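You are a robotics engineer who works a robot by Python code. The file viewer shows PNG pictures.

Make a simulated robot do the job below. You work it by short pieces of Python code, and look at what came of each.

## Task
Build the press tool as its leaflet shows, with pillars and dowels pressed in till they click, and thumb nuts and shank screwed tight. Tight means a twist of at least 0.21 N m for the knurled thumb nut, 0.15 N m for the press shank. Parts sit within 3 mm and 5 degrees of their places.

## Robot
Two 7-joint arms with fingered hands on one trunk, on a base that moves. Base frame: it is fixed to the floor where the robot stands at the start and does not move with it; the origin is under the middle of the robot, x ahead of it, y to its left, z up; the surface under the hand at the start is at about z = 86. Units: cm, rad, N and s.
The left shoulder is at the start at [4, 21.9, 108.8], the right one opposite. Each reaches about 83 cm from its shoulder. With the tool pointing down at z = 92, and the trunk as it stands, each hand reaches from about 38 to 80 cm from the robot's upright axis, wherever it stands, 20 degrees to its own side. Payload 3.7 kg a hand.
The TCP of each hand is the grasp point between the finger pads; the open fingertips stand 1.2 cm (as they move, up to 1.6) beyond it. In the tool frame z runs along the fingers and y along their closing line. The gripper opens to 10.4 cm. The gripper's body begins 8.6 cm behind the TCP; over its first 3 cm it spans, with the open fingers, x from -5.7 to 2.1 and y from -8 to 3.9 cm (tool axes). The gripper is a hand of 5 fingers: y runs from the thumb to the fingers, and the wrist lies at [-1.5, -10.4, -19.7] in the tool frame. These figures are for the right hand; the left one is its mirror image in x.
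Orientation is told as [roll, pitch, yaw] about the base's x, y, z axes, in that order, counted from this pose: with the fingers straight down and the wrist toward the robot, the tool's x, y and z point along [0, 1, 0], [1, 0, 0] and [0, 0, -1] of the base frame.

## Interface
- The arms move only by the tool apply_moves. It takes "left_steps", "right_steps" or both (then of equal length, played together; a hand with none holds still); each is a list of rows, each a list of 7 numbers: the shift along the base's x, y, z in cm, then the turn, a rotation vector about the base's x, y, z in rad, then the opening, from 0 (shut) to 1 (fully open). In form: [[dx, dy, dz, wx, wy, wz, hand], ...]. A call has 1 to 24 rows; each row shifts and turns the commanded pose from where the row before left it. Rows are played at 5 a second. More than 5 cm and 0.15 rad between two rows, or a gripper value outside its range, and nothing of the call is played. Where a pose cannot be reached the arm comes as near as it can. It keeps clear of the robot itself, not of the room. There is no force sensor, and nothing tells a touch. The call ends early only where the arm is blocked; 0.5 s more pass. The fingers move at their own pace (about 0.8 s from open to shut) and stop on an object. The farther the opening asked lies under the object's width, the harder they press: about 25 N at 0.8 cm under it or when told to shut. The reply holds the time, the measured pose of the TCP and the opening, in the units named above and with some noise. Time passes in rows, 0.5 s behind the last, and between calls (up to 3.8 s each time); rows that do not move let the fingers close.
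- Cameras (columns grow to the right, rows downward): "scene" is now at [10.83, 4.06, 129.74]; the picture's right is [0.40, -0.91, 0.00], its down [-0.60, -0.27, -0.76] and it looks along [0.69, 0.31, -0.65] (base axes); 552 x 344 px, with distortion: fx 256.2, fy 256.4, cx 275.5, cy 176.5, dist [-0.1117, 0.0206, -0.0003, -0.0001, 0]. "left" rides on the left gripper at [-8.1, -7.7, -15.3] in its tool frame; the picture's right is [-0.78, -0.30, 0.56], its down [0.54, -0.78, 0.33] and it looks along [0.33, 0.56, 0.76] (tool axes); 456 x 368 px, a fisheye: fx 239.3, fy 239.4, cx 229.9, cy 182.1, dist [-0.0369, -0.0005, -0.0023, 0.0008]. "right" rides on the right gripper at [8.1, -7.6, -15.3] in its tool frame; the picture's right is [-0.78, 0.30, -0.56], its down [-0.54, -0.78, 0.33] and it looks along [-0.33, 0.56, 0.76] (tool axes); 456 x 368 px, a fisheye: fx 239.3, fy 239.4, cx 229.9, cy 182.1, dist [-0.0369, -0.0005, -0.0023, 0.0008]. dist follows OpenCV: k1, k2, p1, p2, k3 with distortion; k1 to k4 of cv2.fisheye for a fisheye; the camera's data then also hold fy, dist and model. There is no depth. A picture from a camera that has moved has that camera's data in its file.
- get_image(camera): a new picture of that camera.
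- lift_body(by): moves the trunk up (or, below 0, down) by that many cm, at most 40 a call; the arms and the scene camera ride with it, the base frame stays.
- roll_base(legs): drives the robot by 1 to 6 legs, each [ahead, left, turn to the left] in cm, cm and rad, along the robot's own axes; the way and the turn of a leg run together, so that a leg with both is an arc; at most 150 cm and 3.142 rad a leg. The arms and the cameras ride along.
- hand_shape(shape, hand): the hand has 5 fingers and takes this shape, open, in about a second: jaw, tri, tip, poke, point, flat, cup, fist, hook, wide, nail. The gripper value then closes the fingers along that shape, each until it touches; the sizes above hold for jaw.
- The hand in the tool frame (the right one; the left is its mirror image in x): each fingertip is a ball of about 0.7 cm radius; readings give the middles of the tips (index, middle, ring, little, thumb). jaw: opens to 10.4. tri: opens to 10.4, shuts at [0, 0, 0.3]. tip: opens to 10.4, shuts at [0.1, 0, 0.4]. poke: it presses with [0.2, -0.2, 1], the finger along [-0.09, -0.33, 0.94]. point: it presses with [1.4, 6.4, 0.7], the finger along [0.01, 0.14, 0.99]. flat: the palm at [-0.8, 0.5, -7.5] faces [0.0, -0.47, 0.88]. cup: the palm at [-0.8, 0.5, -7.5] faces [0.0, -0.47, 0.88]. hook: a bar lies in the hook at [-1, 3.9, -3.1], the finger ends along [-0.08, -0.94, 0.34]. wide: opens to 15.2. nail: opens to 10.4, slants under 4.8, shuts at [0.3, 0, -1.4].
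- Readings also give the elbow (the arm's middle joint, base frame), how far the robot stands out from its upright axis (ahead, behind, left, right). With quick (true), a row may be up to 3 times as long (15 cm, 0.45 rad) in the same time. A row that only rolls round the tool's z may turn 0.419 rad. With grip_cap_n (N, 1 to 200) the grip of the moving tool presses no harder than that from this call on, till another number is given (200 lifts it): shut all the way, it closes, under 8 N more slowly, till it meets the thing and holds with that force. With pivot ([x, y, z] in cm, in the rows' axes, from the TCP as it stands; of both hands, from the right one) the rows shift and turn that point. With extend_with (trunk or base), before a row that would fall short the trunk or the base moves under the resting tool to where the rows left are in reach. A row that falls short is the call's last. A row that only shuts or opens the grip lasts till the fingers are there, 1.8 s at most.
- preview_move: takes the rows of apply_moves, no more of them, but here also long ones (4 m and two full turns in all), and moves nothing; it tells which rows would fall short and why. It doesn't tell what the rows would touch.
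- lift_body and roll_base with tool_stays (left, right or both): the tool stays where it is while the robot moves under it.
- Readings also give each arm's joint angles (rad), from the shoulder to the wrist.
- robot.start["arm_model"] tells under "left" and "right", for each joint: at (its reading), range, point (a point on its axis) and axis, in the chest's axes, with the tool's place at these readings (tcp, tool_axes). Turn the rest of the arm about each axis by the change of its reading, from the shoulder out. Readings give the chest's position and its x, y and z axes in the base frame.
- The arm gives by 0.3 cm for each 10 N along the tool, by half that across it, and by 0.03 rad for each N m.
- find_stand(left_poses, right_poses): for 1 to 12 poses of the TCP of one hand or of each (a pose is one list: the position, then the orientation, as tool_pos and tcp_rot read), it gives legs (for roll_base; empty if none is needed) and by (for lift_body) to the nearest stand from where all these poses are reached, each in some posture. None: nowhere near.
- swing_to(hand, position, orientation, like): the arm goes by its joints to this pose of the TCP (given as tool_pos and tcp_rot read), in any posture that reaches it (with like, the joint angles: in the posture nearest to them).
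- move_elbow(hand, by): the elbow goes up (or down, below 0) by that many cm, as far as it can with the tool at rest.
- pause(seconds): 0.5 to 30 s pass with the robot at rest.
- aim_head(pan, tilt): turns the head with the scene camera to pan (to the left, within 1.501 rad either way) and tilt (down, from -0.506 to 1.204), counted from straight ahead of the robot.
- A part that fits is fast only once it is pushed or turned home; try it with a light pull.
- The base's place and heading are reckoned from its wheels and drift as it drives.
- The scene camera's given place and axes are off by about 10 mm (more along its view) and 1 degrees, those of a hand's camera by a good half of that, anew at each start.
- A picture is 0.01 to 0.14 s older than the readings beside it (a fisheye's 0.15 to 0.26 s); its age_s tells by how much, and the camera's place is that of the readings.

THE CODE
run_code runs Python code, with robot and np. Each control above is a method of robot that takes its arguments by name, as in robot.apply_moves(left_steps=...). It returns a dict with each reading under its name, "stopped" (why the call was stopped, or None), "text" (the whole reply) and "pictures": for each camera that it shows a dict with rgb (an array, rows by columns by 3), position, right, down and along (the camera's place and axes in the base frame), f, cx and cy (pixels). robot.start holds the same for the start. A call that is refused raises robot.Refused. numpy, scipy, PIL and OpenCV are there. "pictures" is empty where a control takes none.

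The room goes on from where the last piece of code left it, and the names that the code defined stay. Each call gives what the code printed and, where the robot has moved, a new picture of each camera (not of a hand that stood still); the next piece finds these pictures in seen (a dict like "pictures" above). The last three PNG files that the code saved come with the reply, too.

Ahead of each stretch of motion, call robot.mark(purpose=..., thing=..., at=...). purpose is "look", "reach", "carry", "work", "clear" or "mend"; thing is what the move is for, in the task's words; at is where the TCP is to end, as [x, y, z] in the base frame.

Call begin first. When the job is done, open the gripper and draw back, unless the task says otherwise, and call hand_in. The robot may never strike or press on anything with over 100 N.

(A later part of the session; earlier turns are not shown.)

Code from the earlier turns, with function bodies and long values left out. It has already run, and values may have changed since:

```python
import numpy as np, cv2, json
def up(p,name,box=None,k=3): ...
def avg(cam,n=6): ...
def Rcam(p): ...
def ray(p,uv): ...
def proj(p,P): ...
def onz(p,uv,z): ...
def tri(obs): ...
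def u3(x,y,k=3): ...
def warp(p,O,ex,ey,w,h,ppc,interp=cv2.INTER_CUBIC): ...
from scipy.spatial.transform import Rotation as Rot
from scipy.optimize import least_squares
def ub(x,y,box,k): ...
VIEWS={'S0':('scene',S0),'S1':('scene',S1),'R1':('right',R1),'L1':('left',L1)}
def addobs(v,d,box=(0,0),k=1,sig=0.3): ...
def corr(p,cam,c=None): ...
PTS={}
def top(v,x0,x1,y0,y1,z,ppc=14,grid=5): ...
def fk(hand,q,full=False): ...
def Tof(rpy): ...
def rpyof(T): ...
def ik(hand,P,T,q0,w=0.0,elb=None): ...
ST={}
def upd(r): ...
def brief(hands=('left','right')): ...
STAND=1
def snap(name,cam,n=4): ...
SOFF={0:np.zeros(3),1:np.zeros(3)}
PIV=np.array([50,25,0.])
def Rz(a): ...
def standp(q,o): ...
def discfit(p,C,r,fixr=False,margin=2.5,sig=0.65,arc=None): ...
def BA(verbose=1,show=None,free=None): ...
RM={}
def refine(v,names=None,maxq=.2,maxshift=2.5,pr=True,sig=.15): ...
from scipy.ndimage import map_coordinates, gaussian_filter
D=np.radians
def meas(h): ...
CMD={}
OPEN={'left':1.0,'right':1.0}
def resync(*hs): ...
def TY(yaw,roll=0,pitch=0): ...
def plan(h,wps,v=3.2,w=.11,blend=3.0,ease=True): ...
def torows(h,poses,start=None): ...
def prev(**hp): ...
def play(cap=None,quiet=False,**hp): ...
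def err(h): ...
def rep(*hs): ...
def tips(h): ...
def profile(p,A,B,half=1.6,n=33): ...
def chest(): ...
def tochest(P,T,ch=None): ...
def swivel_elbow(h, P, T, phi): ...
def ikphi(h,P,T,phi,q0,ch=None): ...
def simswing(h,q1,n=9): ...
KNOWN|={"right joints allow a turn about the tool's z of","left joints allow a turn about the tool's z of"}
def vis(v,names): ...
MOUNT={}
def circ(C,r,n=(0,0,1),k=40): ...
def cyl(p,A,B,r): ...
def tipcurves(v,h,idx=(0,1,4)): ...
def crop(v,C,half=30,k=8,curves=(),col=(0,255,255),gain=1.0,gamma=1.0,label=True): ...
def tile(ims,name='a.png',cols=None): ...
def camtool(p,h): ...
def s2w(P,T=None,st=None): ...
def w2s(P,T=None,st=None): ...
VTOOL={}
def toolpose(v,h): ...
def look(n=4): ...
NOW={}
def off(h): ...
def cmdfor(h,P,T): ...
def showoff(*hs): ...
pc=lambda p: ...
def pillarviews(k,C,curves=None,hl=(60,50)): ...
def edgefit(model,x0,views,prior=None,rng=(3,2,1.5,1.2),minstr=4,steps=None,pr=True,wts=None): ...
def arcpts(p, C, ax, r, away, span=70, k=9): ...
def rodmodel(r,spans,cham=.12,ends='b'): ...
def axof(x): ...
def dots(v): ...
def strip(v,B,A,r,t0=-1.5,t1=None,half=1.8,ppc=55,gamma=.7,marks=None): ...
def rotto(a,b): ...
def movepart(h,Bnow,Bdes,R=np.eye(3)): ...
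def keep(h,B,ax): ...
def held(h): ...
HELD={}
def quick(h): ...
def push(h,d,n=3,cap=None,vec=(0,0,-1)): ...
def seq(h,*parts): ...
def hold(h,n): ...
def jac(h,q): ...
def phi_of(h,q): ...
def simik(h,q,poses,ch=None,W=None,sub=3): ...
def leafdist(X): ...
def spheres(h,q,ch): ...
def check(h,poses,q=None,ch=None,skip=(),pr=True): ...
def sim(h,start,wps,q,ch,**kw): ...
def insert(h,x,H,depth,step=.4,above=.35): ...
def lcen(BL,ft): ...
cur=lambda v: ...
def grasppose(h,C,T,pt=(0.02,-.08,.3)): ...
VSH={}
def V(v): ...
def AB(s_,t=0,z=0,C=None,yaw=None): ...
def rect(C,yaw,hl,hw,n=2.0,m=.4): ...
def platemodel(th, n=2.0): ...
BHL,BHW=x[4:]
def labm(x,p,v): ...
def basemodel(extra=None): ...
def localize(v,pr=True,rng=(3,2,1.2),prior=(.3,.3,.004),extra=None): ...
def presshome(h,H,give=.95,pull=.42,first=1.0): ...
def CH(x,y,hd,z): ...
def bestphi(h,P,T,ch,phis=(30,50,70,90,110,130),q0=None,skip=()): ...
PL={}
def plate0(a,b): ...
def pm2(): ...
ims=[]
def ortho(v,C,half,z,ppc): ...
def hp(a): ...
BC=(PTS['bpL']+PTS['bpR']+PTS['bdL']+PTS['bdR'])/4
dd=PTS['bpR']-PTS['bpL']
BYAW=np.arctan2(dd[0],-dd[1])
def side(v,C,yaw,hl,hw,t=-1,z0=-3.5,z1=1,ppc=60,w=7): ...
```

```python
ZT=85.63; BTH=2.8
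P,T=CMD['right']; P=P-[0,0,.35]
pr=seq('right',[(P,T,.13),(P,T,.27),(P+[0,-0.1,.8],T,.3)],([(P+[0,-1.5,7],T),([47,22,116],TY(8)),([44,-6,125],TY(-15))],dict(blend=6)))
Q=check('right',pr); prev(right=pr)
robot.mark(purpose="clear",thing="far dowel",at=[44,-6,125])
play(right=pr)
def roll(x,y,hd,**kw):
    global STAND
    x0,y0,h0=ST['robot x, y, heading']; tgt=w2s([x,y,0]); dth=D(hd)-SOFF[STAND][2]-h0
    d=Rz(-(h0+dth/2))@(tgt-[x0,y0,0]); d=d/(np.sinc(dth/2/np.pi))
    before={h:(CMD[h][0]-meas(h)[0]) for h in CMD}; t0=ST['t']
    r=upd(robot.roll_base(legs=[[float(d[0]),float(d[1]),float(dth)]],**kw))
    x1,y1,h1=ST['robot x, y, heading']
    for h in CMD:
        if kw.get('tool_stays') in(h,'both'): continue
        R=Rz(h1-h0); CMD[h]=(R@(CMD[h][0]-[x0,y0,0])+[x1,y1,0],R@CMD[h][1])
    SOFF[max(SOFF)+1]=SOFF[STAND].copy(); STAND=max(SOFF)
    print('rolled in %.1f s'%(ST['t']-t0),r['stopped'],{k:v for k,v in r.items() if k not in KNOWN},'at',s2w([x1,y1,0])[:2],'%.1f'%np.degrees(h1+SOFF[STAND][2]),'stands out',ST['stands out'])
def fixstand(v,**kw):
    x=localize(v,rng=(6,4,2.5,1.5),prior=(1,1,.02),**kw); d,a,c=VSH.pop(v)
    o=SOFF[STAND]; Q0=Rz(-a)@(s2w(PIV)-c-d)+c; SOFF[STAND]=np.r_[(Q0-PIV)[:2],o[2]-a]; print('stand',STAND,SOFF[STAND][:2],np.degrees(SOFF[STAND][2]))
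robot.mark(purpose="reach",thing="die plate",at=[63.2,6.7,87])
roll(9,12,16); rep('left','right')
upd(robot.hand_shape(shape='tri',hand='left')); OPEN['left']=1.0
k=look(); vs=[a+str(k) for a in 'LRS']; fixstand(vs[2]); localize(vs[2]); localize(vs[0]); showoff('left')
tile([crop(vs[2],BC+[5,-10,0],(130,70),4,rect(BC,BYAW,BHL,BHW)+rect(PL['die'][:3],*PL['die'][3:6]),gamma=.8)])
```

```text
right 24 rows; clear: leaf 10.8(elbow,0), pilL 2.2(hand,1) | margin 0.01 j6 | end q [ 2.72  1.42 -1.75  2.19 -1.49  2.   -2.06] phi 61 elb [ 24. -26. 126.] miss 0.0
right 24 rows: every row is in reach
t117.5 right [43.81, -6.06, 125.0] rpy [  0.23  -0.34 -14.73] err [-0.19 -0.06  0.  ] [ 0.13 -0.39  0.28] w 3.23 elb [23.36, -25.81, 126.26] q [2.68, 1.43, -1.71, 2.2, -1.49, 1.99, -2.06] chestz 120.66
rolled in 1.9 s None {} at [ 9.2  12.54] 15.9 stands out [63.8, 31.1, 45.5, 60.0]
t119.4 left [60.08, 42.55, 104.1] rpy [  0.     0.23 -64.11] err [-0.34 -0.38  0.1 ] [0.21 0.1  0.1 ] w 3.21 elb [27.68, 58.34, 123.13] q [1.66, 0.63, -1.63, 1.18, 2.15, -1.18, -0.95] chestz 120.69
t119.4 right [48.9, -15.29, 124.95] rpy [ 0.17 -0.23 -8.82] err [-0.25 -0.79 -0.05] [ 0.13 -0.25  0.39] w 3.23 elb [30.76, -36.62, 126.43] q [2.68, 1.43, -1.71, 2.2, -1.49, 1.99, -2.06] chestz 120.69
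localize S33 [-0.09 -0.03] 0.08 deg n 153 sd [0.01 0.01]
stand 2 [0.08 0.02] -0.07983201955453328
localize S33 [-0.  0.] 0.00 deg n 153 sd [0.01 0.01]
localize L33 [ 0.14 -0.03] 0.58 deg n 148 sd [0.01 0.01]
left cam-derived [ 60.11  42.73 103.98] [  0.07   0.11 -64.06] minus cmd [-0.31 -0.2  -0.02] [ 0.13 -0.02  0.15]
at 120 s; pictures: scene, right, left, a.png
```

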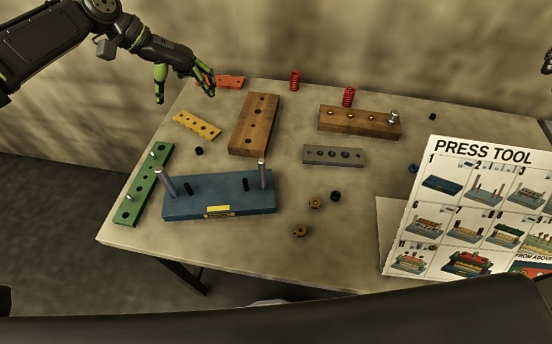

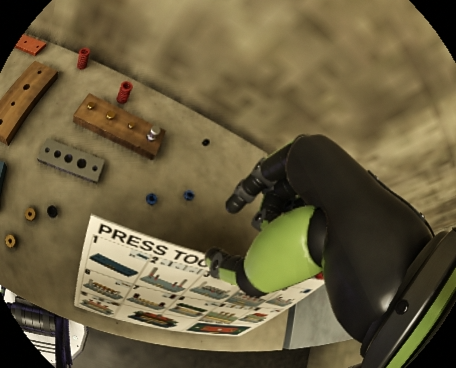

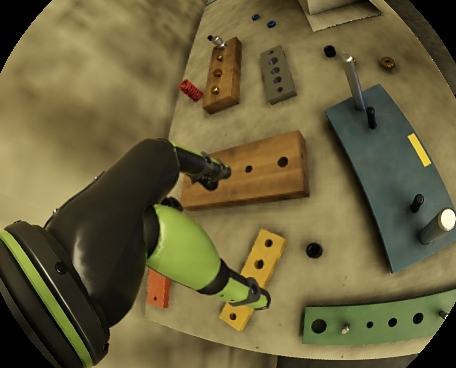

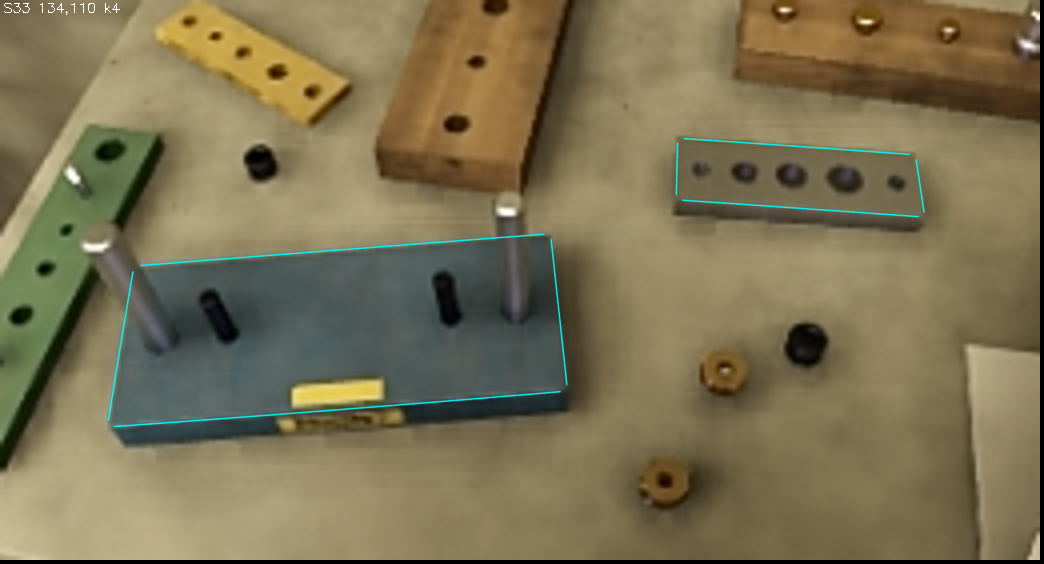

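```python
resync(); 
def go(h,P,T): return cmdfor(h,np.array(P,float),T)
C=PL['die'][:3]; T=TY(np.degrees(PL['die'][3]))
P,Tc=go('left',[C[0],C[1],90.6],T)
ps=plan('left',[(P+[0,6,9],TY(-8),.8),(P,Tc,.72)],blend=6)
Q=check('left',ps+[(P-[0,0,3.6],Tc,.7)]); prev(left=ps+[(P-[0,0,3.6],Tc,.7)])
```

```text
left 16 rows; clear: leaf 5.1(cam,12), table 4.4(hand,15) | margin -0.00 j2 | end q [ 1.6  -0.4  -2.17  1.05  1.17 -0.94  1.61] phi 122 elb [ 38.  29. 120.] miss 0.0
left 16 rows: every row is in reach
at 122 s; pictures: scene
```

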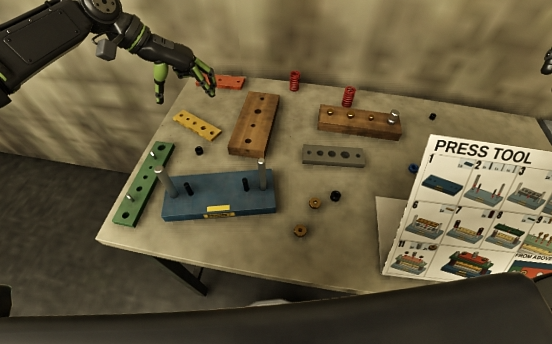

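```python
play(left=ps); tips('left')
k=look(); vs=[a+str(k) for a in 'LRS']; showoff('left')
HOLES={'die':[(-6.6,.615),(-3.6,.91),(-.5,1.07),(3.1,1.21),(6.6,.615)],'yel':[(-6.6,.6),(-3.6,.46),(-.5,.61),(3.1,.76),(6.6,.6)],'grn':[(-10.5,1.03),(-3.6,.41),(-.5,.56),(3.1,.72),(10.5,.84)],'red':[(-6.6,.38),(0,.46),(6.6,.38)]}
DIM={'die':(8.2,2.7,1.6),'yel':(8.2,2.2,1.0),'grn':(12.5,2.7,1.6),'red':(8.2,2.7,1.45)}
def PR(x): return Rot.from_rotvec([0,0,x[3]]).as_matrix()@Rot.from_rotvec([x[4],x[5],0]).as_matrix()
def PP(x,s_,t=0,z=0):
    s_,t,z=np.broadcast_arrays(s_,t,z); return x[:3]+np.stack([t*1.0,-s_*1.0,z*1.0],-1)@PR(x).T
def pcurves(nm,x,bottom=False):
    hl,hw,th=DIM[nm]; s_=np.linspace(-1,1,20)*hl; t=np.linspace(-1,1,6)*hw; out=[]
    for z in ((0,-th) if bottom else (0,)): out+=[PP(x,s_,hw,z),PP(x,s_,-hw,z),PP(x,-hl,t,z),PP(x,hl,t,z)]
    return out+[circ(PP(x,a),r,PR(x)[:,2]) for a,r in HOLES[nm]]
def pmodel(nm,holes=None,edges=(0,1,2,3),srange=None):
    hl,hw,th=DIM[nm]; near={}
    def m(x,p,v):
        s_=np.linspace(-.93,.93,22)*hl; t=np.linspace(-.8,.8,7)*hw; out=[]; R=PR(x)
        for e,(ss,tt,ns,nt) in enumerate(((s_,hw,0,1),(s_,-hw,0,-1),(-hl,t,-1,0),(hl,t,1,0))):
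            if e not in edges: continue
            if (v,e) not in near: near[v,e]=(p['position']-PP(x,ns*hl,nt*hw))@(PP(x,ns,nt)-x[:3])>0
            out.append(PP(x,ss,tt,-th+.04 if near[v,e] else -.04))
        a=np.linspace(0,2*np.pi,15)[:-1]
        for i,(c,r) in enumerate(HOLES[nm]):
            if holes is None or i in holes: out.append(PP(x,c+r*np.cos(a),r*np.sin(a)))
        return out
    return m
x0=np.r_[PL['die'][:4],0,0]
x=edgefit(pmodel('die'),x0,[vs[0]],prior=[.5,.5,.1,.03,.003,.003],rng=(5,3,2,1.2)); print(x[:3]-x0[:3],np.degrees(x[3:]-x0[3:])); XD=x
tile([crop(vs[0],x[:3],(100,90),4,pcurves('die',x)+tipcurves(vs[0],'left')+dots(vs[0]),gamma=.7)])
```

```text
t127.9 left [63.07, 6.41, 90.67] rpy [0.23 0.11 6.07] err [ 0.05 -0.24  0.09] [ 0.25  0.07 -0.18] w 7.63 elb [38.42, 32.28, 116.34] q [1.43, -0.28, -1.76, 1.11, 0.86, -1.22, 1.42] chestz 120.93
left tri [[-0.9, 4.47, 0.34], [0.93, 4.41, 0.39], [2.51, -0.65, -5.61], [3.64, -0.87, -6.25], [-0.02, -4.56, 0.27]]
left cam-derived [63.13  6.68 90.6 ] [0.37 0.14 5.95] minus cmd [0.11 0.03 0.02] [ 0.38  0.11 -0.3 ]
edgefit L34 n102 med0.16 sd [0.013, 0.01, 0.027, 0.003, 0.006, 0.009]
[ 0.13  0.04 -0.  ] [-0.31 -0.26 -4.23]
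at 128 s; pictures: scene, left, a.png
```

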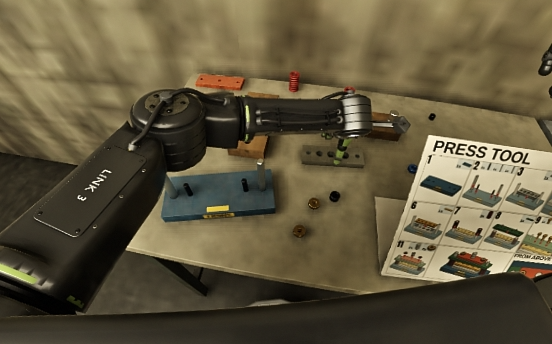

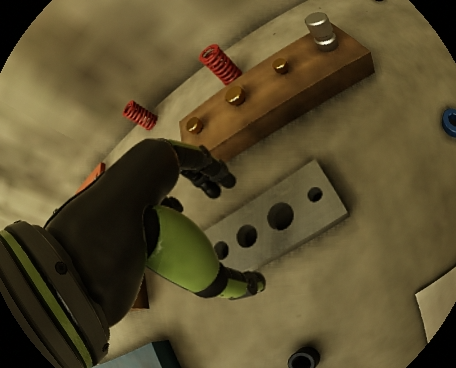

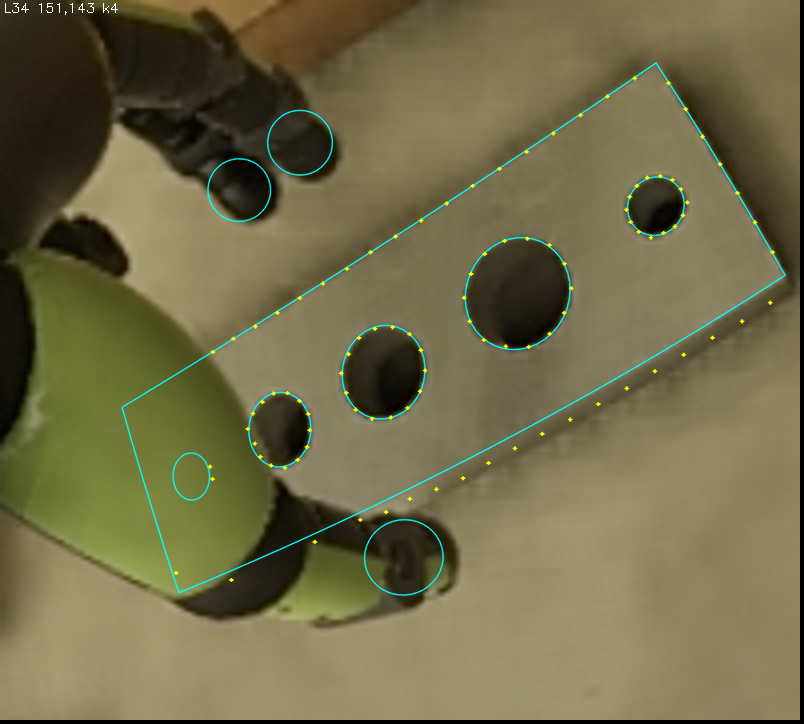

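```python
def edgefit(model,x0,views,prior=None,rng=(3,2,1.5,1.2),minstr=4,steps=None,pr=True,wts=None,mask=None):
    x=np.array(x0,float); x0=x.copy(); prior=np.ones(len(x)) if prior is None else np.array(prior,float); Ps={v:V(v) for v in views}
    def pts(x,v):
        cs=[proj(Ps[v],c) for c in model(x,Ps[v],v)]
        if not cs: return np.zeros((0,2)),np.zeros((0,2))
        return np.vstack(cs),np.vstack([np.gradient(c,axis=0) for c in cs])
    for R in rng:
        tg={}
        for v in views:
            uv,t=pts(x,v)
            if not len(uv): continue
            t=t/np.linalg.norm(t,axis=1,keepdims=True); n=np.c_[-t[:,1],t[:,0]]; o=np.arange(-R-1,R+1.01,.1)
            img=np.asarray(Ps[v]['rgb'],float); Hh,Ww=img.shape[:2]; I=0
            q=uv[:,None,None]+o[None,None,:,None]*n[:,None,None]+np.array([-.7,0,.7])[None,:,None,None]*t[:,None,None]
            I=np.stack([map_coordinates(img[...,c],[q[...,1],q[...,0]],order=3,mode='nearest').mean(1) for c in range(3)],-1)
            g=np.linalg.norm(I[:,10:]-I[:,:-10],axis=2); oo=o[5:-5]
            sc=g*np.exp(-.5*(oo/R)**2); ismax=np.zeros_like(g,bool); ismax[:,1:-1]=(g[:,1:-1]>=g[:,2:])&(g[:,1:-1]>=g[:,:-2])
            sc[~ismax]=0; j=sc.argmax(1); st=g[np.arange(len(j)),j]*(sc.max(1)>0)
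            ok=(st>minstr)&(uv[:,0]>2)&(uv[:,1]>2)&(uv[:,0]<Ww-3)&(uv[:,1]<Hh-3)
            if v[0] in HMASK:
                ii=np.clip(uv.round().astype(int),0,[Ww-1,Hh-1]); ok&=~HMASK[v[0]][ii[:,1],ii[:,0]]
            if mask is not None: ok&=mask(v,uv)
            tg[v]=(uv+oo[j][:,None]*n,n,ok*np.minimum(1,st/20)**.5*(wts or {}).get(v[0],1))
        c=max(1.3,R*.8)
        def f(y):
            r=np.concatenate([((pts(y,v)[0]-a)*n).sum(1)*w/.35 for v,(a,n,w) in tg.items()])
            return np.r_[np.sign(r)*c*np.sqrt(np.log1p((r/c)**2)),(y-x0)/prior]
        so=least_squares(f,x,x_scale=np.minimum(prior,1),max_nfev=30); x=so.x
    sd=np.sqrt(np.diag(np.linalg.pinv(so.jac.T@so.jac))); edgefit.tg=tg; edgefit.sd=sd; edgefit.cost=so.cost
    if pr: print('edgefit',' '.join('%s n%d med%.2f'%(v,(w>0).sum(),np.median(np.abs(((pts(x,v)[0]-a)*n).sum(1))[w>0]) if (w>0).any() else -1) for v,(a,n,w) in tg.items()),'sd',np.round(sd,3).tolist())
    return x
HMASK={}
m=np.zeros((368,456),np.uint8); cv2.fillPoly(m,[np.array([(0,218),(45,220),(100,168),(150,135),(172,138),(184,165),(180,205),(200,218),(221,252),(222,275),(205,292),(148,268),(135,305),(112,335),(112,368),(0,368)],np.int32)],1)
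yy,xx=np.mgrid[:368,:456]; outc=np.hypot(xx-229.9,yy-182.1)>250
HMASK['L']=(m>0)|outc; HMASK['R']=np.roll(m[:,::-1]>0,2,1)|outc; HMASK['R'][:,:3]=False
for h in MOUNT: MOUNT[h]=(MOUNT[h][0]+[0,0,-.2],MOUNT[h][1])
for h,a in(('left','L'),('right','R')): NOW[h]=camtool(VIEWS[a+str(k)][1],h)
for v in vs: VTOOL[v]=dict(NOW)
x=edgefit(pmodel('die',edges=(0,2,3)),x0,[vs[0]],prior=[.5,.5,.1,.03,.003,.003],rng=(5,3,2,1.2)); print(x[:3]-x0[:3],np.degrees(x[3:]-x0[3:])); XD=x
tile([crop(vs[0],x[:3],(100,75),4,pcurves('die',x,True)+tipcurves(vs[0],'left')+dots(vs[0]),gamma=.7),crop(vs[1],x[:3],(45,40),7,pcurves('die',x)+tipcurves(vs[1],'left'),gamma=.7)])
```

```text
edgefit L34 n74 med0.26 sd [0.014, 0.01, 0.03, 0.002, 0.003, 0.003]
[0.11 0.03 0.05] [-0.12 -0.08 -0.23]
at 128 s; pictures: a.png
```

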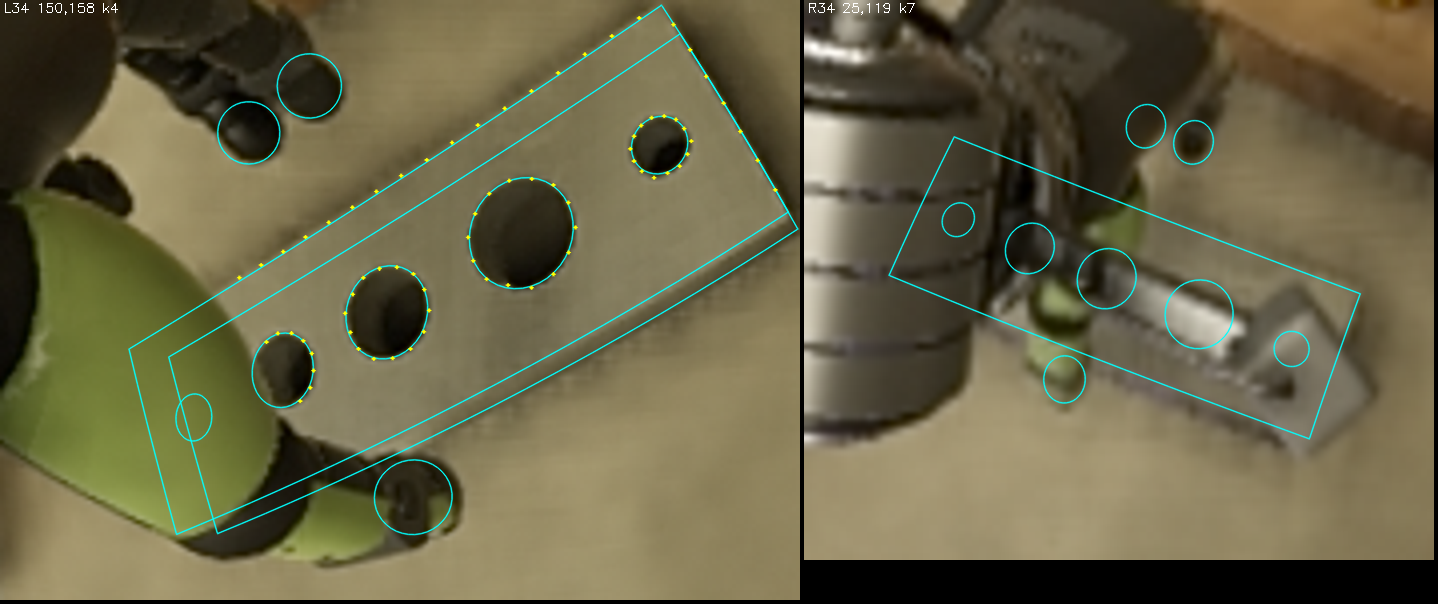

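```python
DIM['die']=(8.2,2.78,1.6);DIM['grn']=(12.5,2.77,1.6);DIM['red']=(8.2,2.76,1.45)
T=TY(np.degrees(XD[3])); P,Tc=go('left',np.r_[PP(XD,-.05,0)[:2],XD[2]-1.6+1.35],T)
ps=plan('left',[(P+[0,0,1.8],Tc,.68),(P,Tc,.64)],v=1.5)
play(left=ps+[(P,Tc,0.)],cap=24); tips('left')
k=look(); vs=[a+str(k) for a in 'LRS']; showoff('left')
x=edgefit(pmodel('die',edges=(0,3)),XD,[vs[0]],prior=[.5,.5,.08,.03,.005,.005],rng=(5,3,2,1.2)); print(x[:3]-XD[:3],np.degrees(x[3:]-XD[3:]))
def keepP(h,x):
    P,T=s2w(*NOW[h]); HELD[h]=(T.T@(x[:3]-P),T.T@PR(x))
def xof(C,R):
    a=np.arctan2(R[1,0]-R[0,1],R[0,0]+R[1,1]); r=Rot.from_matrix(Rz(-a)@R).as_rotvec(); return np.r_[C,a+r[2],r[:2]]
def heldP(h): return xof(*held(h))
keepP('left',x); print('in hand',HELD['left'][0])
tile([crop(vs[0],x[:3],(110,85),4,pcurves('die',x,True)+tipcurves(vs[0],'left')+dots(vs[0]),gamma=.7)])
```

```text
t130.3 left [63.28, 6.64, 87.13] rpy [-0.17 -0.11  6.42] err [ 0.11 -0.16 -0.05] [ 0.22 -0.02  0.04] w 5.11 elb [37.83, 32.04, 111.92] q [1.28, -0.28, -1.66, 1.06, 0.69, -1.23, 1.36] chestz 120.61
left tri [[-0.85, 3.21, 0.39], [0.72, 3.33, 0.31], [2.52, -0.66, -5.75], [3.64, -0.8, -6.24], [-0.03, -3.42, 0.29]]
left cam-derived [63.43  6.79 86.92] [-0.09  0.01  6.4 ] minus cmd [ 0.26 -0.01 -0.27] [0.29 0.11 0.02]
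edgefit L35 n64 med0.11 sd [0.014, 0.009, 0.024, 0.003, 0.004, 0.004]
[ 0.04  0.02 -0.08] [ 0.02 -0.05 -0.36]
in hand [ 0.02 -0.1  -0.26]
at 130 s; pictures: scene, left, a.png
```

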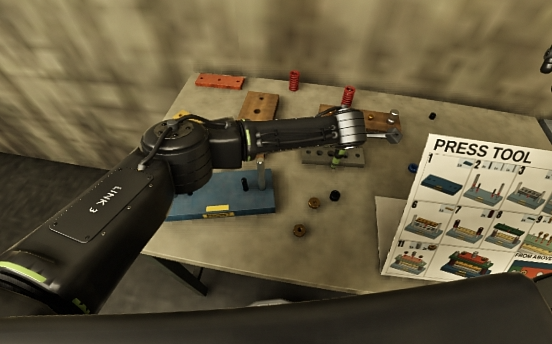

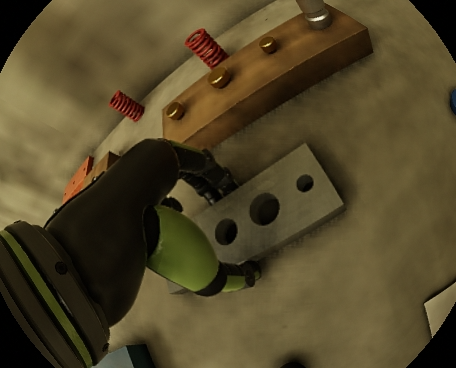

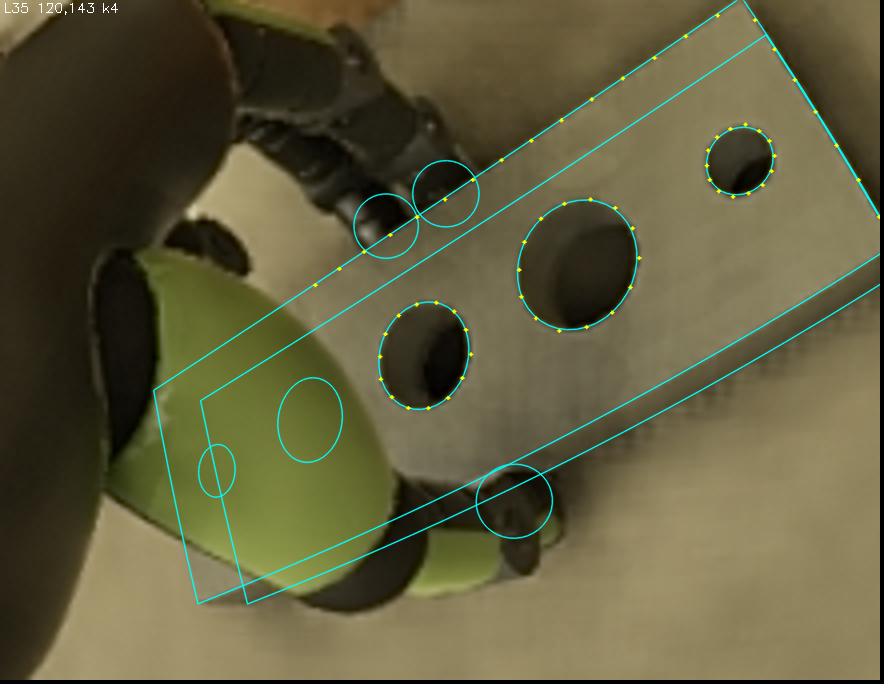

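```python
def placeP(h,xnow,Cdes,yaw=None):
    yaw=BYAW if yaw is None else yaw
    return movepart(h,xnow[:3],Cdes,Rz(yaw)@PR(xnow).T)
robot.mark(purpose="carry",thing="die plate",at=[45.5,32.9,89.8])
P,Tc=placeP('left',heldP('left'),BC+[0,0,3.95+.7+1.6]); P0=CMD['left'][0]
ps=seq('left',([(P0+[0,0,1.5],None)],dict(v=.8,ease=False)),([(P0+[-1,3,15],None),(P+[1,-1,8.5],Tc),(P,Tc)],dict(v=2.5,blend=[5,3])))
check('left',ps); print(np.array([p[0] for p in ps]).round(1).tolist())
play(left=ps); tips('left')
k=look(); vs=[a+str(k) for a in 'LRS']; showoff('left')
def localize(v,pr=True,rng=(3,2,1.2),prior=(.3,.3,.004,.15),extra=None,mask=None):
    VSH.pop(v,None); bm=basemodel(extra)
    prior=tuple(prior)+(() if len(prior)>3 else (.02,))
    def m(x,p,v_): return [c+[0,0,x[3]] for c in bm(x,p,v_)]
    x=edgefit(m,np.zeros(4),[v],prior=prior,rng=rng,minstr=6,pr=False,mask=mask)
    a,n,w=edgefit.tg[v]; VSH[v]=(np.r_[x[:2],x[3]],x[2],BC.copy())
    if pr: print('localize',v,x[[0,1,3]],'%.2f deg'%np.degrees(x[2]),'n',(w>0).sum(),'sd',edgefit.sd[[0,1,3]])
    return x
def loc(v,P):  # a point of the raw frame, in the frame tied to the plate
    d,a,c=VSH[v]; return Rz(-a)@(P-c-d)+c
RODS=[(-10.5,1.0,.5,9),(10.5,.8,.5,9)]
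localize(vs[0]); dl=dots(vs[0]); localize(vs[2])
xh=heldP('left'); xh[:3]=loc(vs[0],xh[:3]); xh[3]-=VSH[vs[0]][1]
def relP(x): d=x[:3]-BC; return 's %.2f t %.2f z %.2f yaw %.2f tilt'%(d@(AB(1)-BC),d@(AB(0,1)-BC),d[2],np.degrees(x[3]-BYAW)),np.degrees(x[4:6])
print('predicted',*relP(xh))
x=edgefit(pmodel('die',edges=(0,3)),xh,[vs[0]],prior=[.3,.3,.1,.02,.03,.03],rng=(4,2,1.2)); print(*relP(x))
dw=lambda v: cyl(V(v),AB(6.6),AB(6.6,0,3.95),.6)+cyl(V(v),AB(-6.6),AB(-6.6,0,3.95),.6)
tile([crop(vs[0],x[:3]-[0,0,2],(130,105),3,pcurves('die',x,True)+rect(BC,BYAW,BHL,BHW)+dw(vs[0])+dots(vs[0])+dl,gamma=.7),crop(vs[2],x[:3]-[0,0,2],(70,50),6,pcurves('die',x,True)+dw(vs[2]),gamma=.7)])
```

```text
left 23 rows; clear: leaf 4.6(cam,5), table 5.3(hand,0), pilL 4.7(hand,22) | margin 0.13 j2 | end q [ 1.32  0.71 -1.55  2.3   0.69 -1.6   1.58] phi 84 elb [ 25.  59. 114.] miss 0.0
[[63.2, 6.8, 87.9], [63.2, 6.8, 88.7], [63.1, 7.0, 89.5], [63.0, 7.4, 91.4], [62.8, 7.9, 93.8], [62.6, 8.5, 96.3], [62.3, 9.1, 98.7], [61.6, 10.4, 100.8], [60.4, 12.2, 102.0], [59.0, 14.2, 102.4], [57.5, 16.3, 102.5], [56.0, 18.3, 102.6], [54.5, 20.4, 102.7], [53.1, 22.5, 102.8], [51.6, 24.5, 102.8], [50.1, 26.6, 102.9], [48.6, 28.6, 103.0], [47.2, 30.7, 102.9], [46.1, 32.1, 101.2], [45.8, 32.4, 98.7], [45.5, 32.7, 96.5], [45.3, 32.8, 95.1], [45.3, 32.9, 94.7]]
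t135.6 left [45.42, 32.82, 94.59] rpy [ 0.06  0.57 16.5 ] err [ 0.13 -0.08 -0.09] [ 0.31  0.09 -0.17] w 4.43 elb [26.16, 59.27, 115.75] q [1.37, 0.69, -1.61, 2.29, 0.7, -1.58, 1.62] chestz 120.86
left tri [[-0.91, 3.05, 0.35], [0.89, 3.28, 0.48], [2.5, -0.47, -6.49], [3.65, -0.49, -7.08], [0.04, -3.3, 0.38]]
left cam-derived [45.51 33.   94.27] [ 0.04  0.5  16.56] minus cmd [ 0.22  0.1  -0.41] [ 0.32  0.01 -0.12]
localize L36 [ 0.17  0.1  -0.27] -0.00 deg n 94 sd [0.01 0.01 0.02]
localize S36 [ 0.05 -0.   -0.09] -0.05 deg n 104 sd [0.03 0.03 0.07]
predicted s -0.07 t -0.20 z 6.38 yaw -0.14 tilt [-0.   -0.11]
edgefit L36 n64 med0.10 sd [0.013, 0.011, 0.025, 0.004, 0.007, 0.007]
s -0.16 t -0.18 z 6.22 yaw -0.56 tilt [-2.   -0.51]
at 136 s; pictures: scene, left, a.png
```

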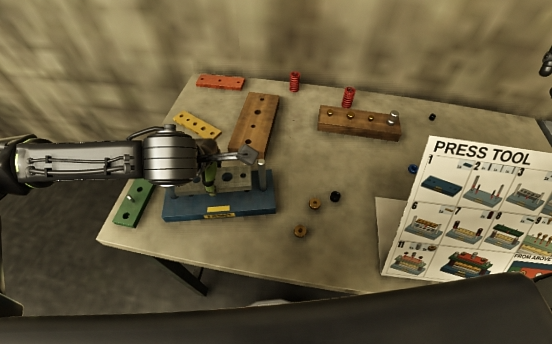

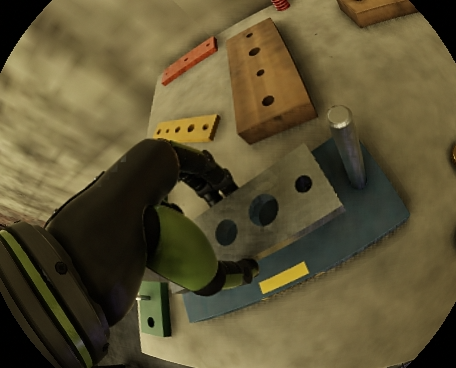

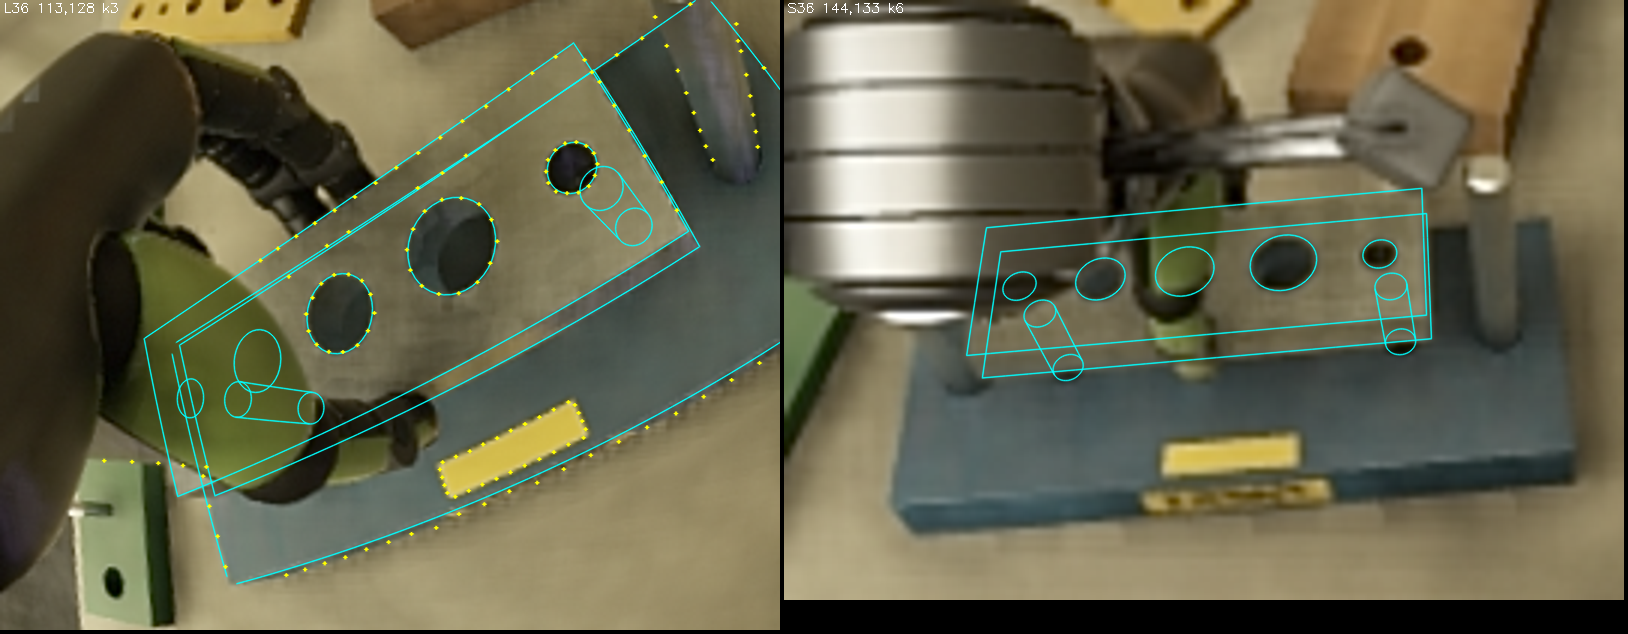

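```python
x=edgefit(pmodel('die',edges=(0,3),holes=(1,2,3,4)),x,[vs[0],vs[2]],prior=[.3,.3,.1,.02,.03,.03],rng=(1.5,1.2),mask=lambda v,uv:(uv[:,0]>222)|(v[0]!='S')); print(*relP(x))
def placeL(h,v,xl,Cdes,yaw=None):
    """xl: part pose in the plate-tied frame of view v"""
    yaw=BYAW if yaw is None else yaw
    P,T=s2w(*NOW[h]); Pl=loc(v,P); R=Rz(yaw)@PR(xl).T
    d,a,c=VSH[v]; Pn=np.array(Cdes)+R@(Pl-xl[:3]); return cmdfor(h,Rz(a)@(Pn-c)+c+d,Rz(a)@R@Rz(-a)@T)
robot.mark(purpose="work",thing="die plate",at=[45.5,32.9,89.8])
P,Tc=placeL('left',vs[0],x,BC+[0,0,5.95]); e0=off('left')[0].copy(); P0=CMD['left'][0]
ps=[((P+P0)/2,Tc,0.),(P,Tc,0.)]+[(P-[0,0,d],Tc,0.) for d in(.25,.5,.8,1.1,1.4)]
play(left=ps); tips('left')
k=look(); vs=[a+str(k) for a in 'LRS']; print('give',off('left')[0]-e0)
localize(vs[0]); localize(vs[2])
xh=np.r_[BC+[0,0,4.55],BYAW,0,0]
x=edgefit(pmodel('die',edges=(0,3)),xh,[vs[0]],prior=[.3,.3,.3,.02,.05,.05],rng=(5,3,2,1.2)); print(*relP(x))
tile([crop(vs[0],x[:3]-[0,0,1],(120,95),3,pcurves('die',x,True)+dw(vs[0]),gamma=.7),crop(vs[2],x[:3]-[0,0,2],(70,45),6,pcurves('die',x)+dw(vs[2]),gamma=.7)])
```

```text
edgefit L36 n64 med0.17 S36 n40 med0.19 sd [0.013, 0.011, 0.026, 0.003, 0.005, 0.006]
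s -0.20 t -0.14 z 6.15 yaw -0.34 tilt [-1.54 -0.95]
t137.3 left [45.69, 32.74, 92.93] rpy [ 1.2   1.55 17.07] err [ 0.21 -0.01 -0.15] [-0.08  0.    0.05] w 4.42 elb [26.32, 58.7, 114.93] q [1.34, 0.66, -1.63, 2.25, 0.69, -1.58, 1.62] chestz 120.85
left tri [[-0.91, 3.05, 0.35], [0.89, 3.28, 0.48], [2.5, -0.47, -6.49], [3.65, -0.49, -7.08], [0.04, -3.3, 0.38]]
give [ 0.04 -0.06  0.19]
localize L37 [ 0.16 -0.05 -0.23] -0.13 deg n 89 sd [0.01 0.01 0.02]
localize S37 [ 0.02 -0.01 -0.04] -0.02 deg n 110 sd [0.04 0.02 0.07]
edgefit L37 n63 med0.11 sd [0.013, 0.012, 0.028, 0.003, 0.005, 0.007]
s -0.05 t 0.07 z 4.67 yaw 0.48 tilt [0.3 0.3]
at 137 s; pictures: scene, left, a.png
```

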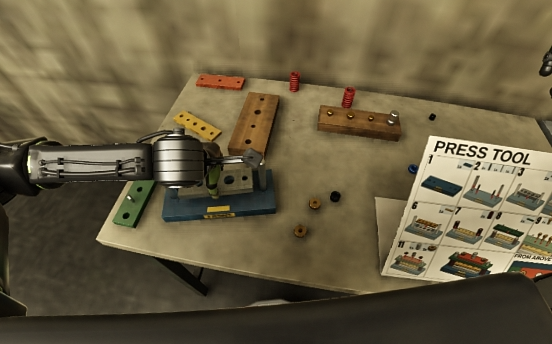

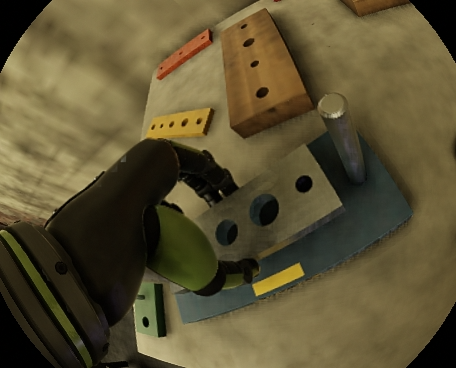

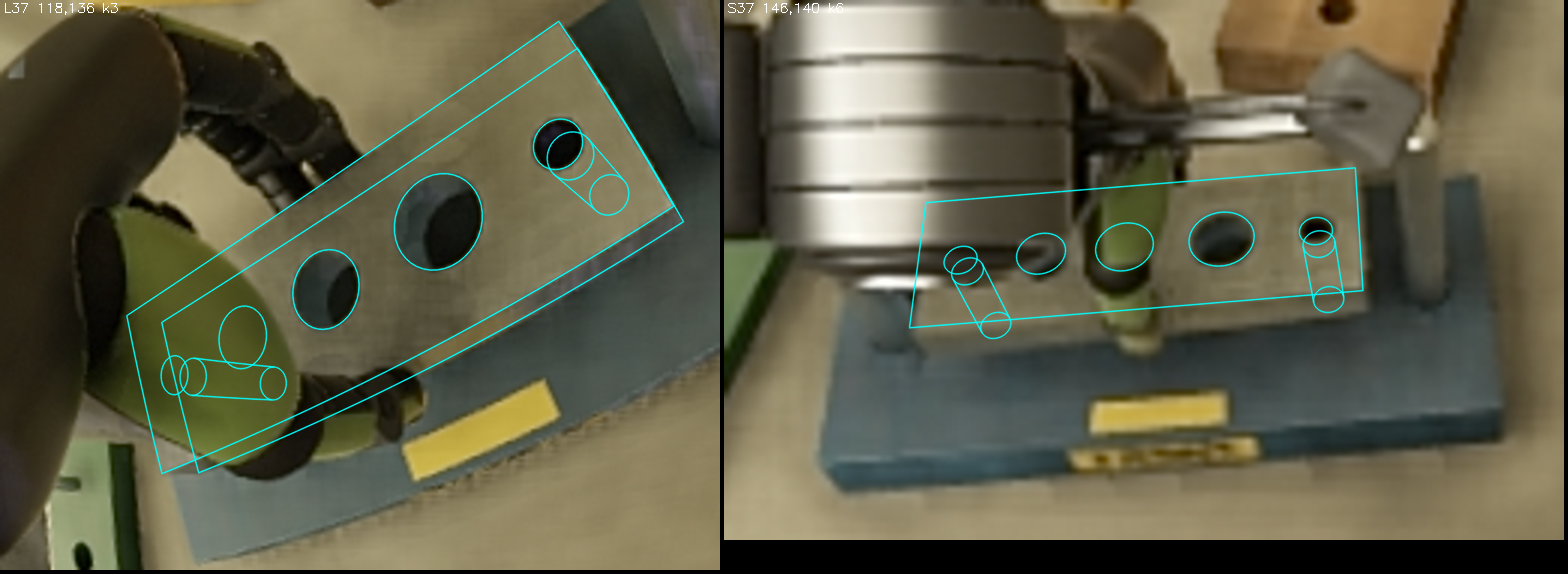

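```python
P,Tc=placeL('left',vs[0],x,BC+[0,0,4.2]); P=(P+CMD['left'][0]-[0,0,.47])/2; Tc=Rz(D(-.25))@CMD['left'][1]; e0=off('left')[0].copy()
ps=[(P-[0,0,d],Tc,0.) for d in(0,.6,1.2,1.8,2.3,2.7,3.0)]
play(left=ps); tips('left')
k=look(); vs=[a+str(k) for a in 'LRS']; print('give',off('left')[0]-e0)
localize(vs[0]); localize(vs[2])
x=edgefit(pmodel('die',edges=(0,3)),np.r_[BC+[0,0,1.6],BYAW,0,0],[vs[0]],prior=[.3,.3,.3,.02,.05,.05],rng=(5,3,2,1.2)); print(*relP(x))
tile([crop(vs[0],x[:3],(120,95),3,pcurves('die',x,True),gamma=.7),crop(vs[2],x[:3],(70,45),6,pcurves('die',x,True),gamma=.7)])
```

```text
t139.2 left [45.59, 32.76, 90.07] rpy [ 1.09  0.97 16.44] err [0.13 0.04 0.46] [-0.03 -0.58 -0.33] w 4.44 elb [26.11, 58.55, 113.7] q [1.3, 0.66, -1.7, 2.22, 0.6, -1.52, 1.64] chestz 120.79
left tri [[-0.91, 3.05, 0.35], [0.93, 3.15, 0.26], [2.5, -0.47, -6.49], [3.65, -0.49, -7.08], [0.05, -3.38, 0.32]]
give [0.05 0.05 0.63]
localize L38 [0.17 0.02 0.05] -0.12 deg n 95 sd [0.01 0.01 0.01]
localize S38 [ 0.02 -0.01 -0.01] -0.04 deg n 116 sd [0.04 0.02 0.07]
edgefit L38 n61 med0.11 sd [0.013, 0.013, 0.028, 0.003, 0.005, 0.007]
s 0.04 t 0.01 z 1.66 yaw 0.68 tilt [ 0.26 -1.67]
at 139 s; pictures: scene, left, a.png
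```

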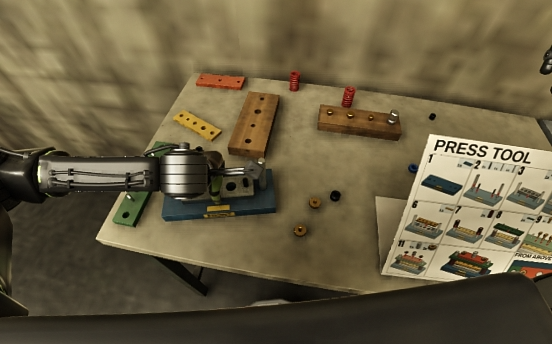

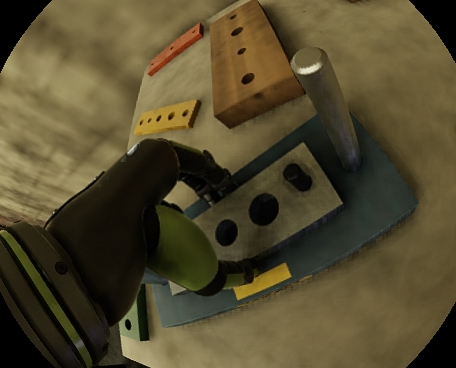

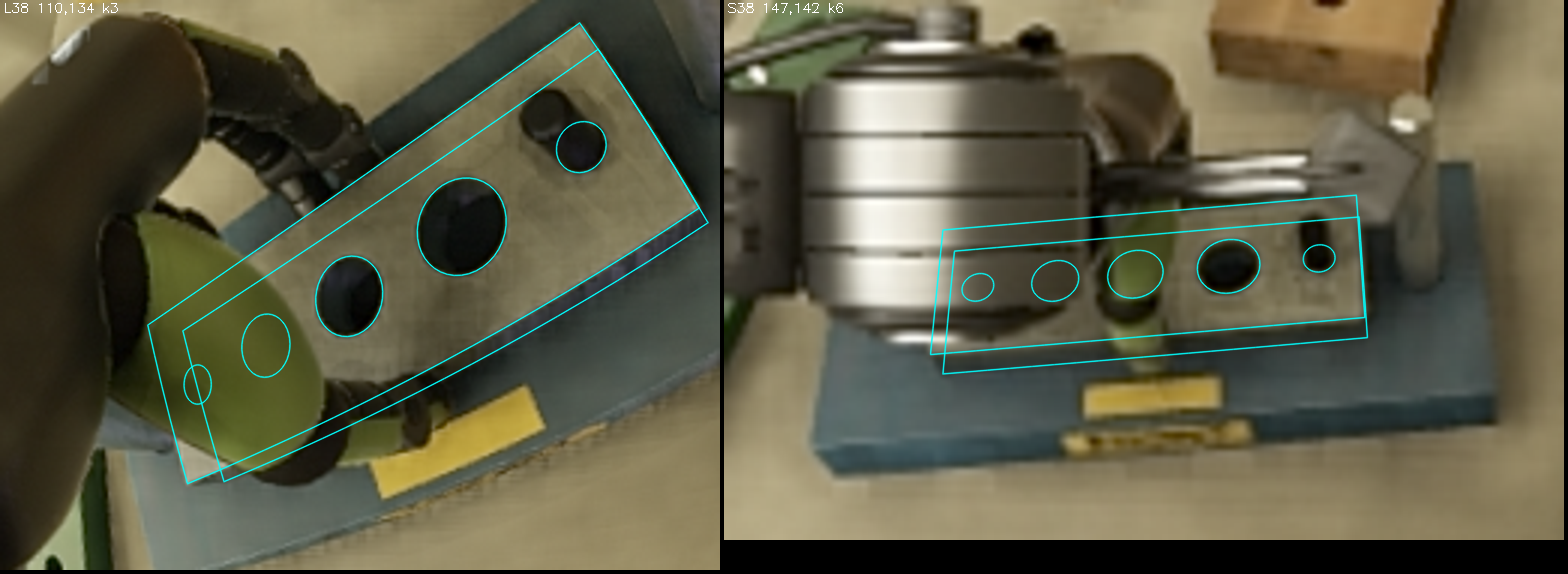

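```python
def ringmodel(ro,ri,h,inner=True,zfix=None):
    def m(x,p,v):
        C=x[:3]; ro_,ri_,h_=(x[3],x[4],x[5]) if len(x)>3 else (ro,ri,h); ax=np.array([0,0,1.]); d=p['position']-C; d[2]=0; d/=np.linalg.norm(d)
        out=[arcpts(p,C+ax*(h_-.05),ax,ro_,-d,80,13),arcpts(p,C+ax*.05,ax,ro_,d,80,13)]
        if inner: out.append(circ(C+ax*h_,ri_,k=15)[:-1])
        return out
    return m
RG={}; ims=[]
for nm,c,ro,ri,h,vv in(('buL',[50.9,5.25],1.2,.75,1.6,['L34','L21','L22','R19','R26','R18']),('buM',PTS['buM'][:2],1.05,.6,1.6,['L10','R12','R30','L26','L4','L33']),('buS',[86.1,-24.4],.9,.45,1.6,['R4','R17','R18','R33','S17','S33']),('spA',PTS['spA'][:2],1.1,.65,.8,['R4','R19','R18','L34','R33','S18']),('spB',PTS['spB'][:2],1.1,.65,.8,['R4','R19','R18','R26','R33','L6'])):
    x=edgefit(ringmodel(0,0,0,inner=False),np.r_[c,ZT,ro,ri,h],vv,prior=[.4,.4,.02,.15,.1,.4],rng=(4,2.5,1.5),pr=False); RG[nm]=x; print(nm,x,edgefit.sd)
    for v in vv[:4]: ims.append(crop(v,x[:3]+[0,0,.6],(18,18),7,[circ(x[:3],x[3]),circ(x[:3]+[0,0,x[5]],x[3])] if v!=vv[0] else [],gamma=.45))
tile(ims,cols=4)
```

```text
buL [50.76  5.41 85.67  1.16  0.75  1.66] [0.01 0.01 0.02 0.01 0.1  0.03]
buM [58.09 43.01 85.64  1.01  0.6   1.71] [0.01 0.01 0.02 0.01 0.1  0.04]
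buS [ 86.2  -24.5   85.63   0.82   0.45   1.57] [0.03 0.02 0.02 0.02 0.1  0.06]
spA [ 63.48 -15.36  85.63   1.32   0.65   0.88] [0.01 0.02 0.02 0.01 0.1  0.05]
spB [ 68.54 -24.32  85.64   1.27   0.65   1.01] [0.02 0.03 0.02 0.02 0.1  0.05]
at 139 s; pictures: a.png
```

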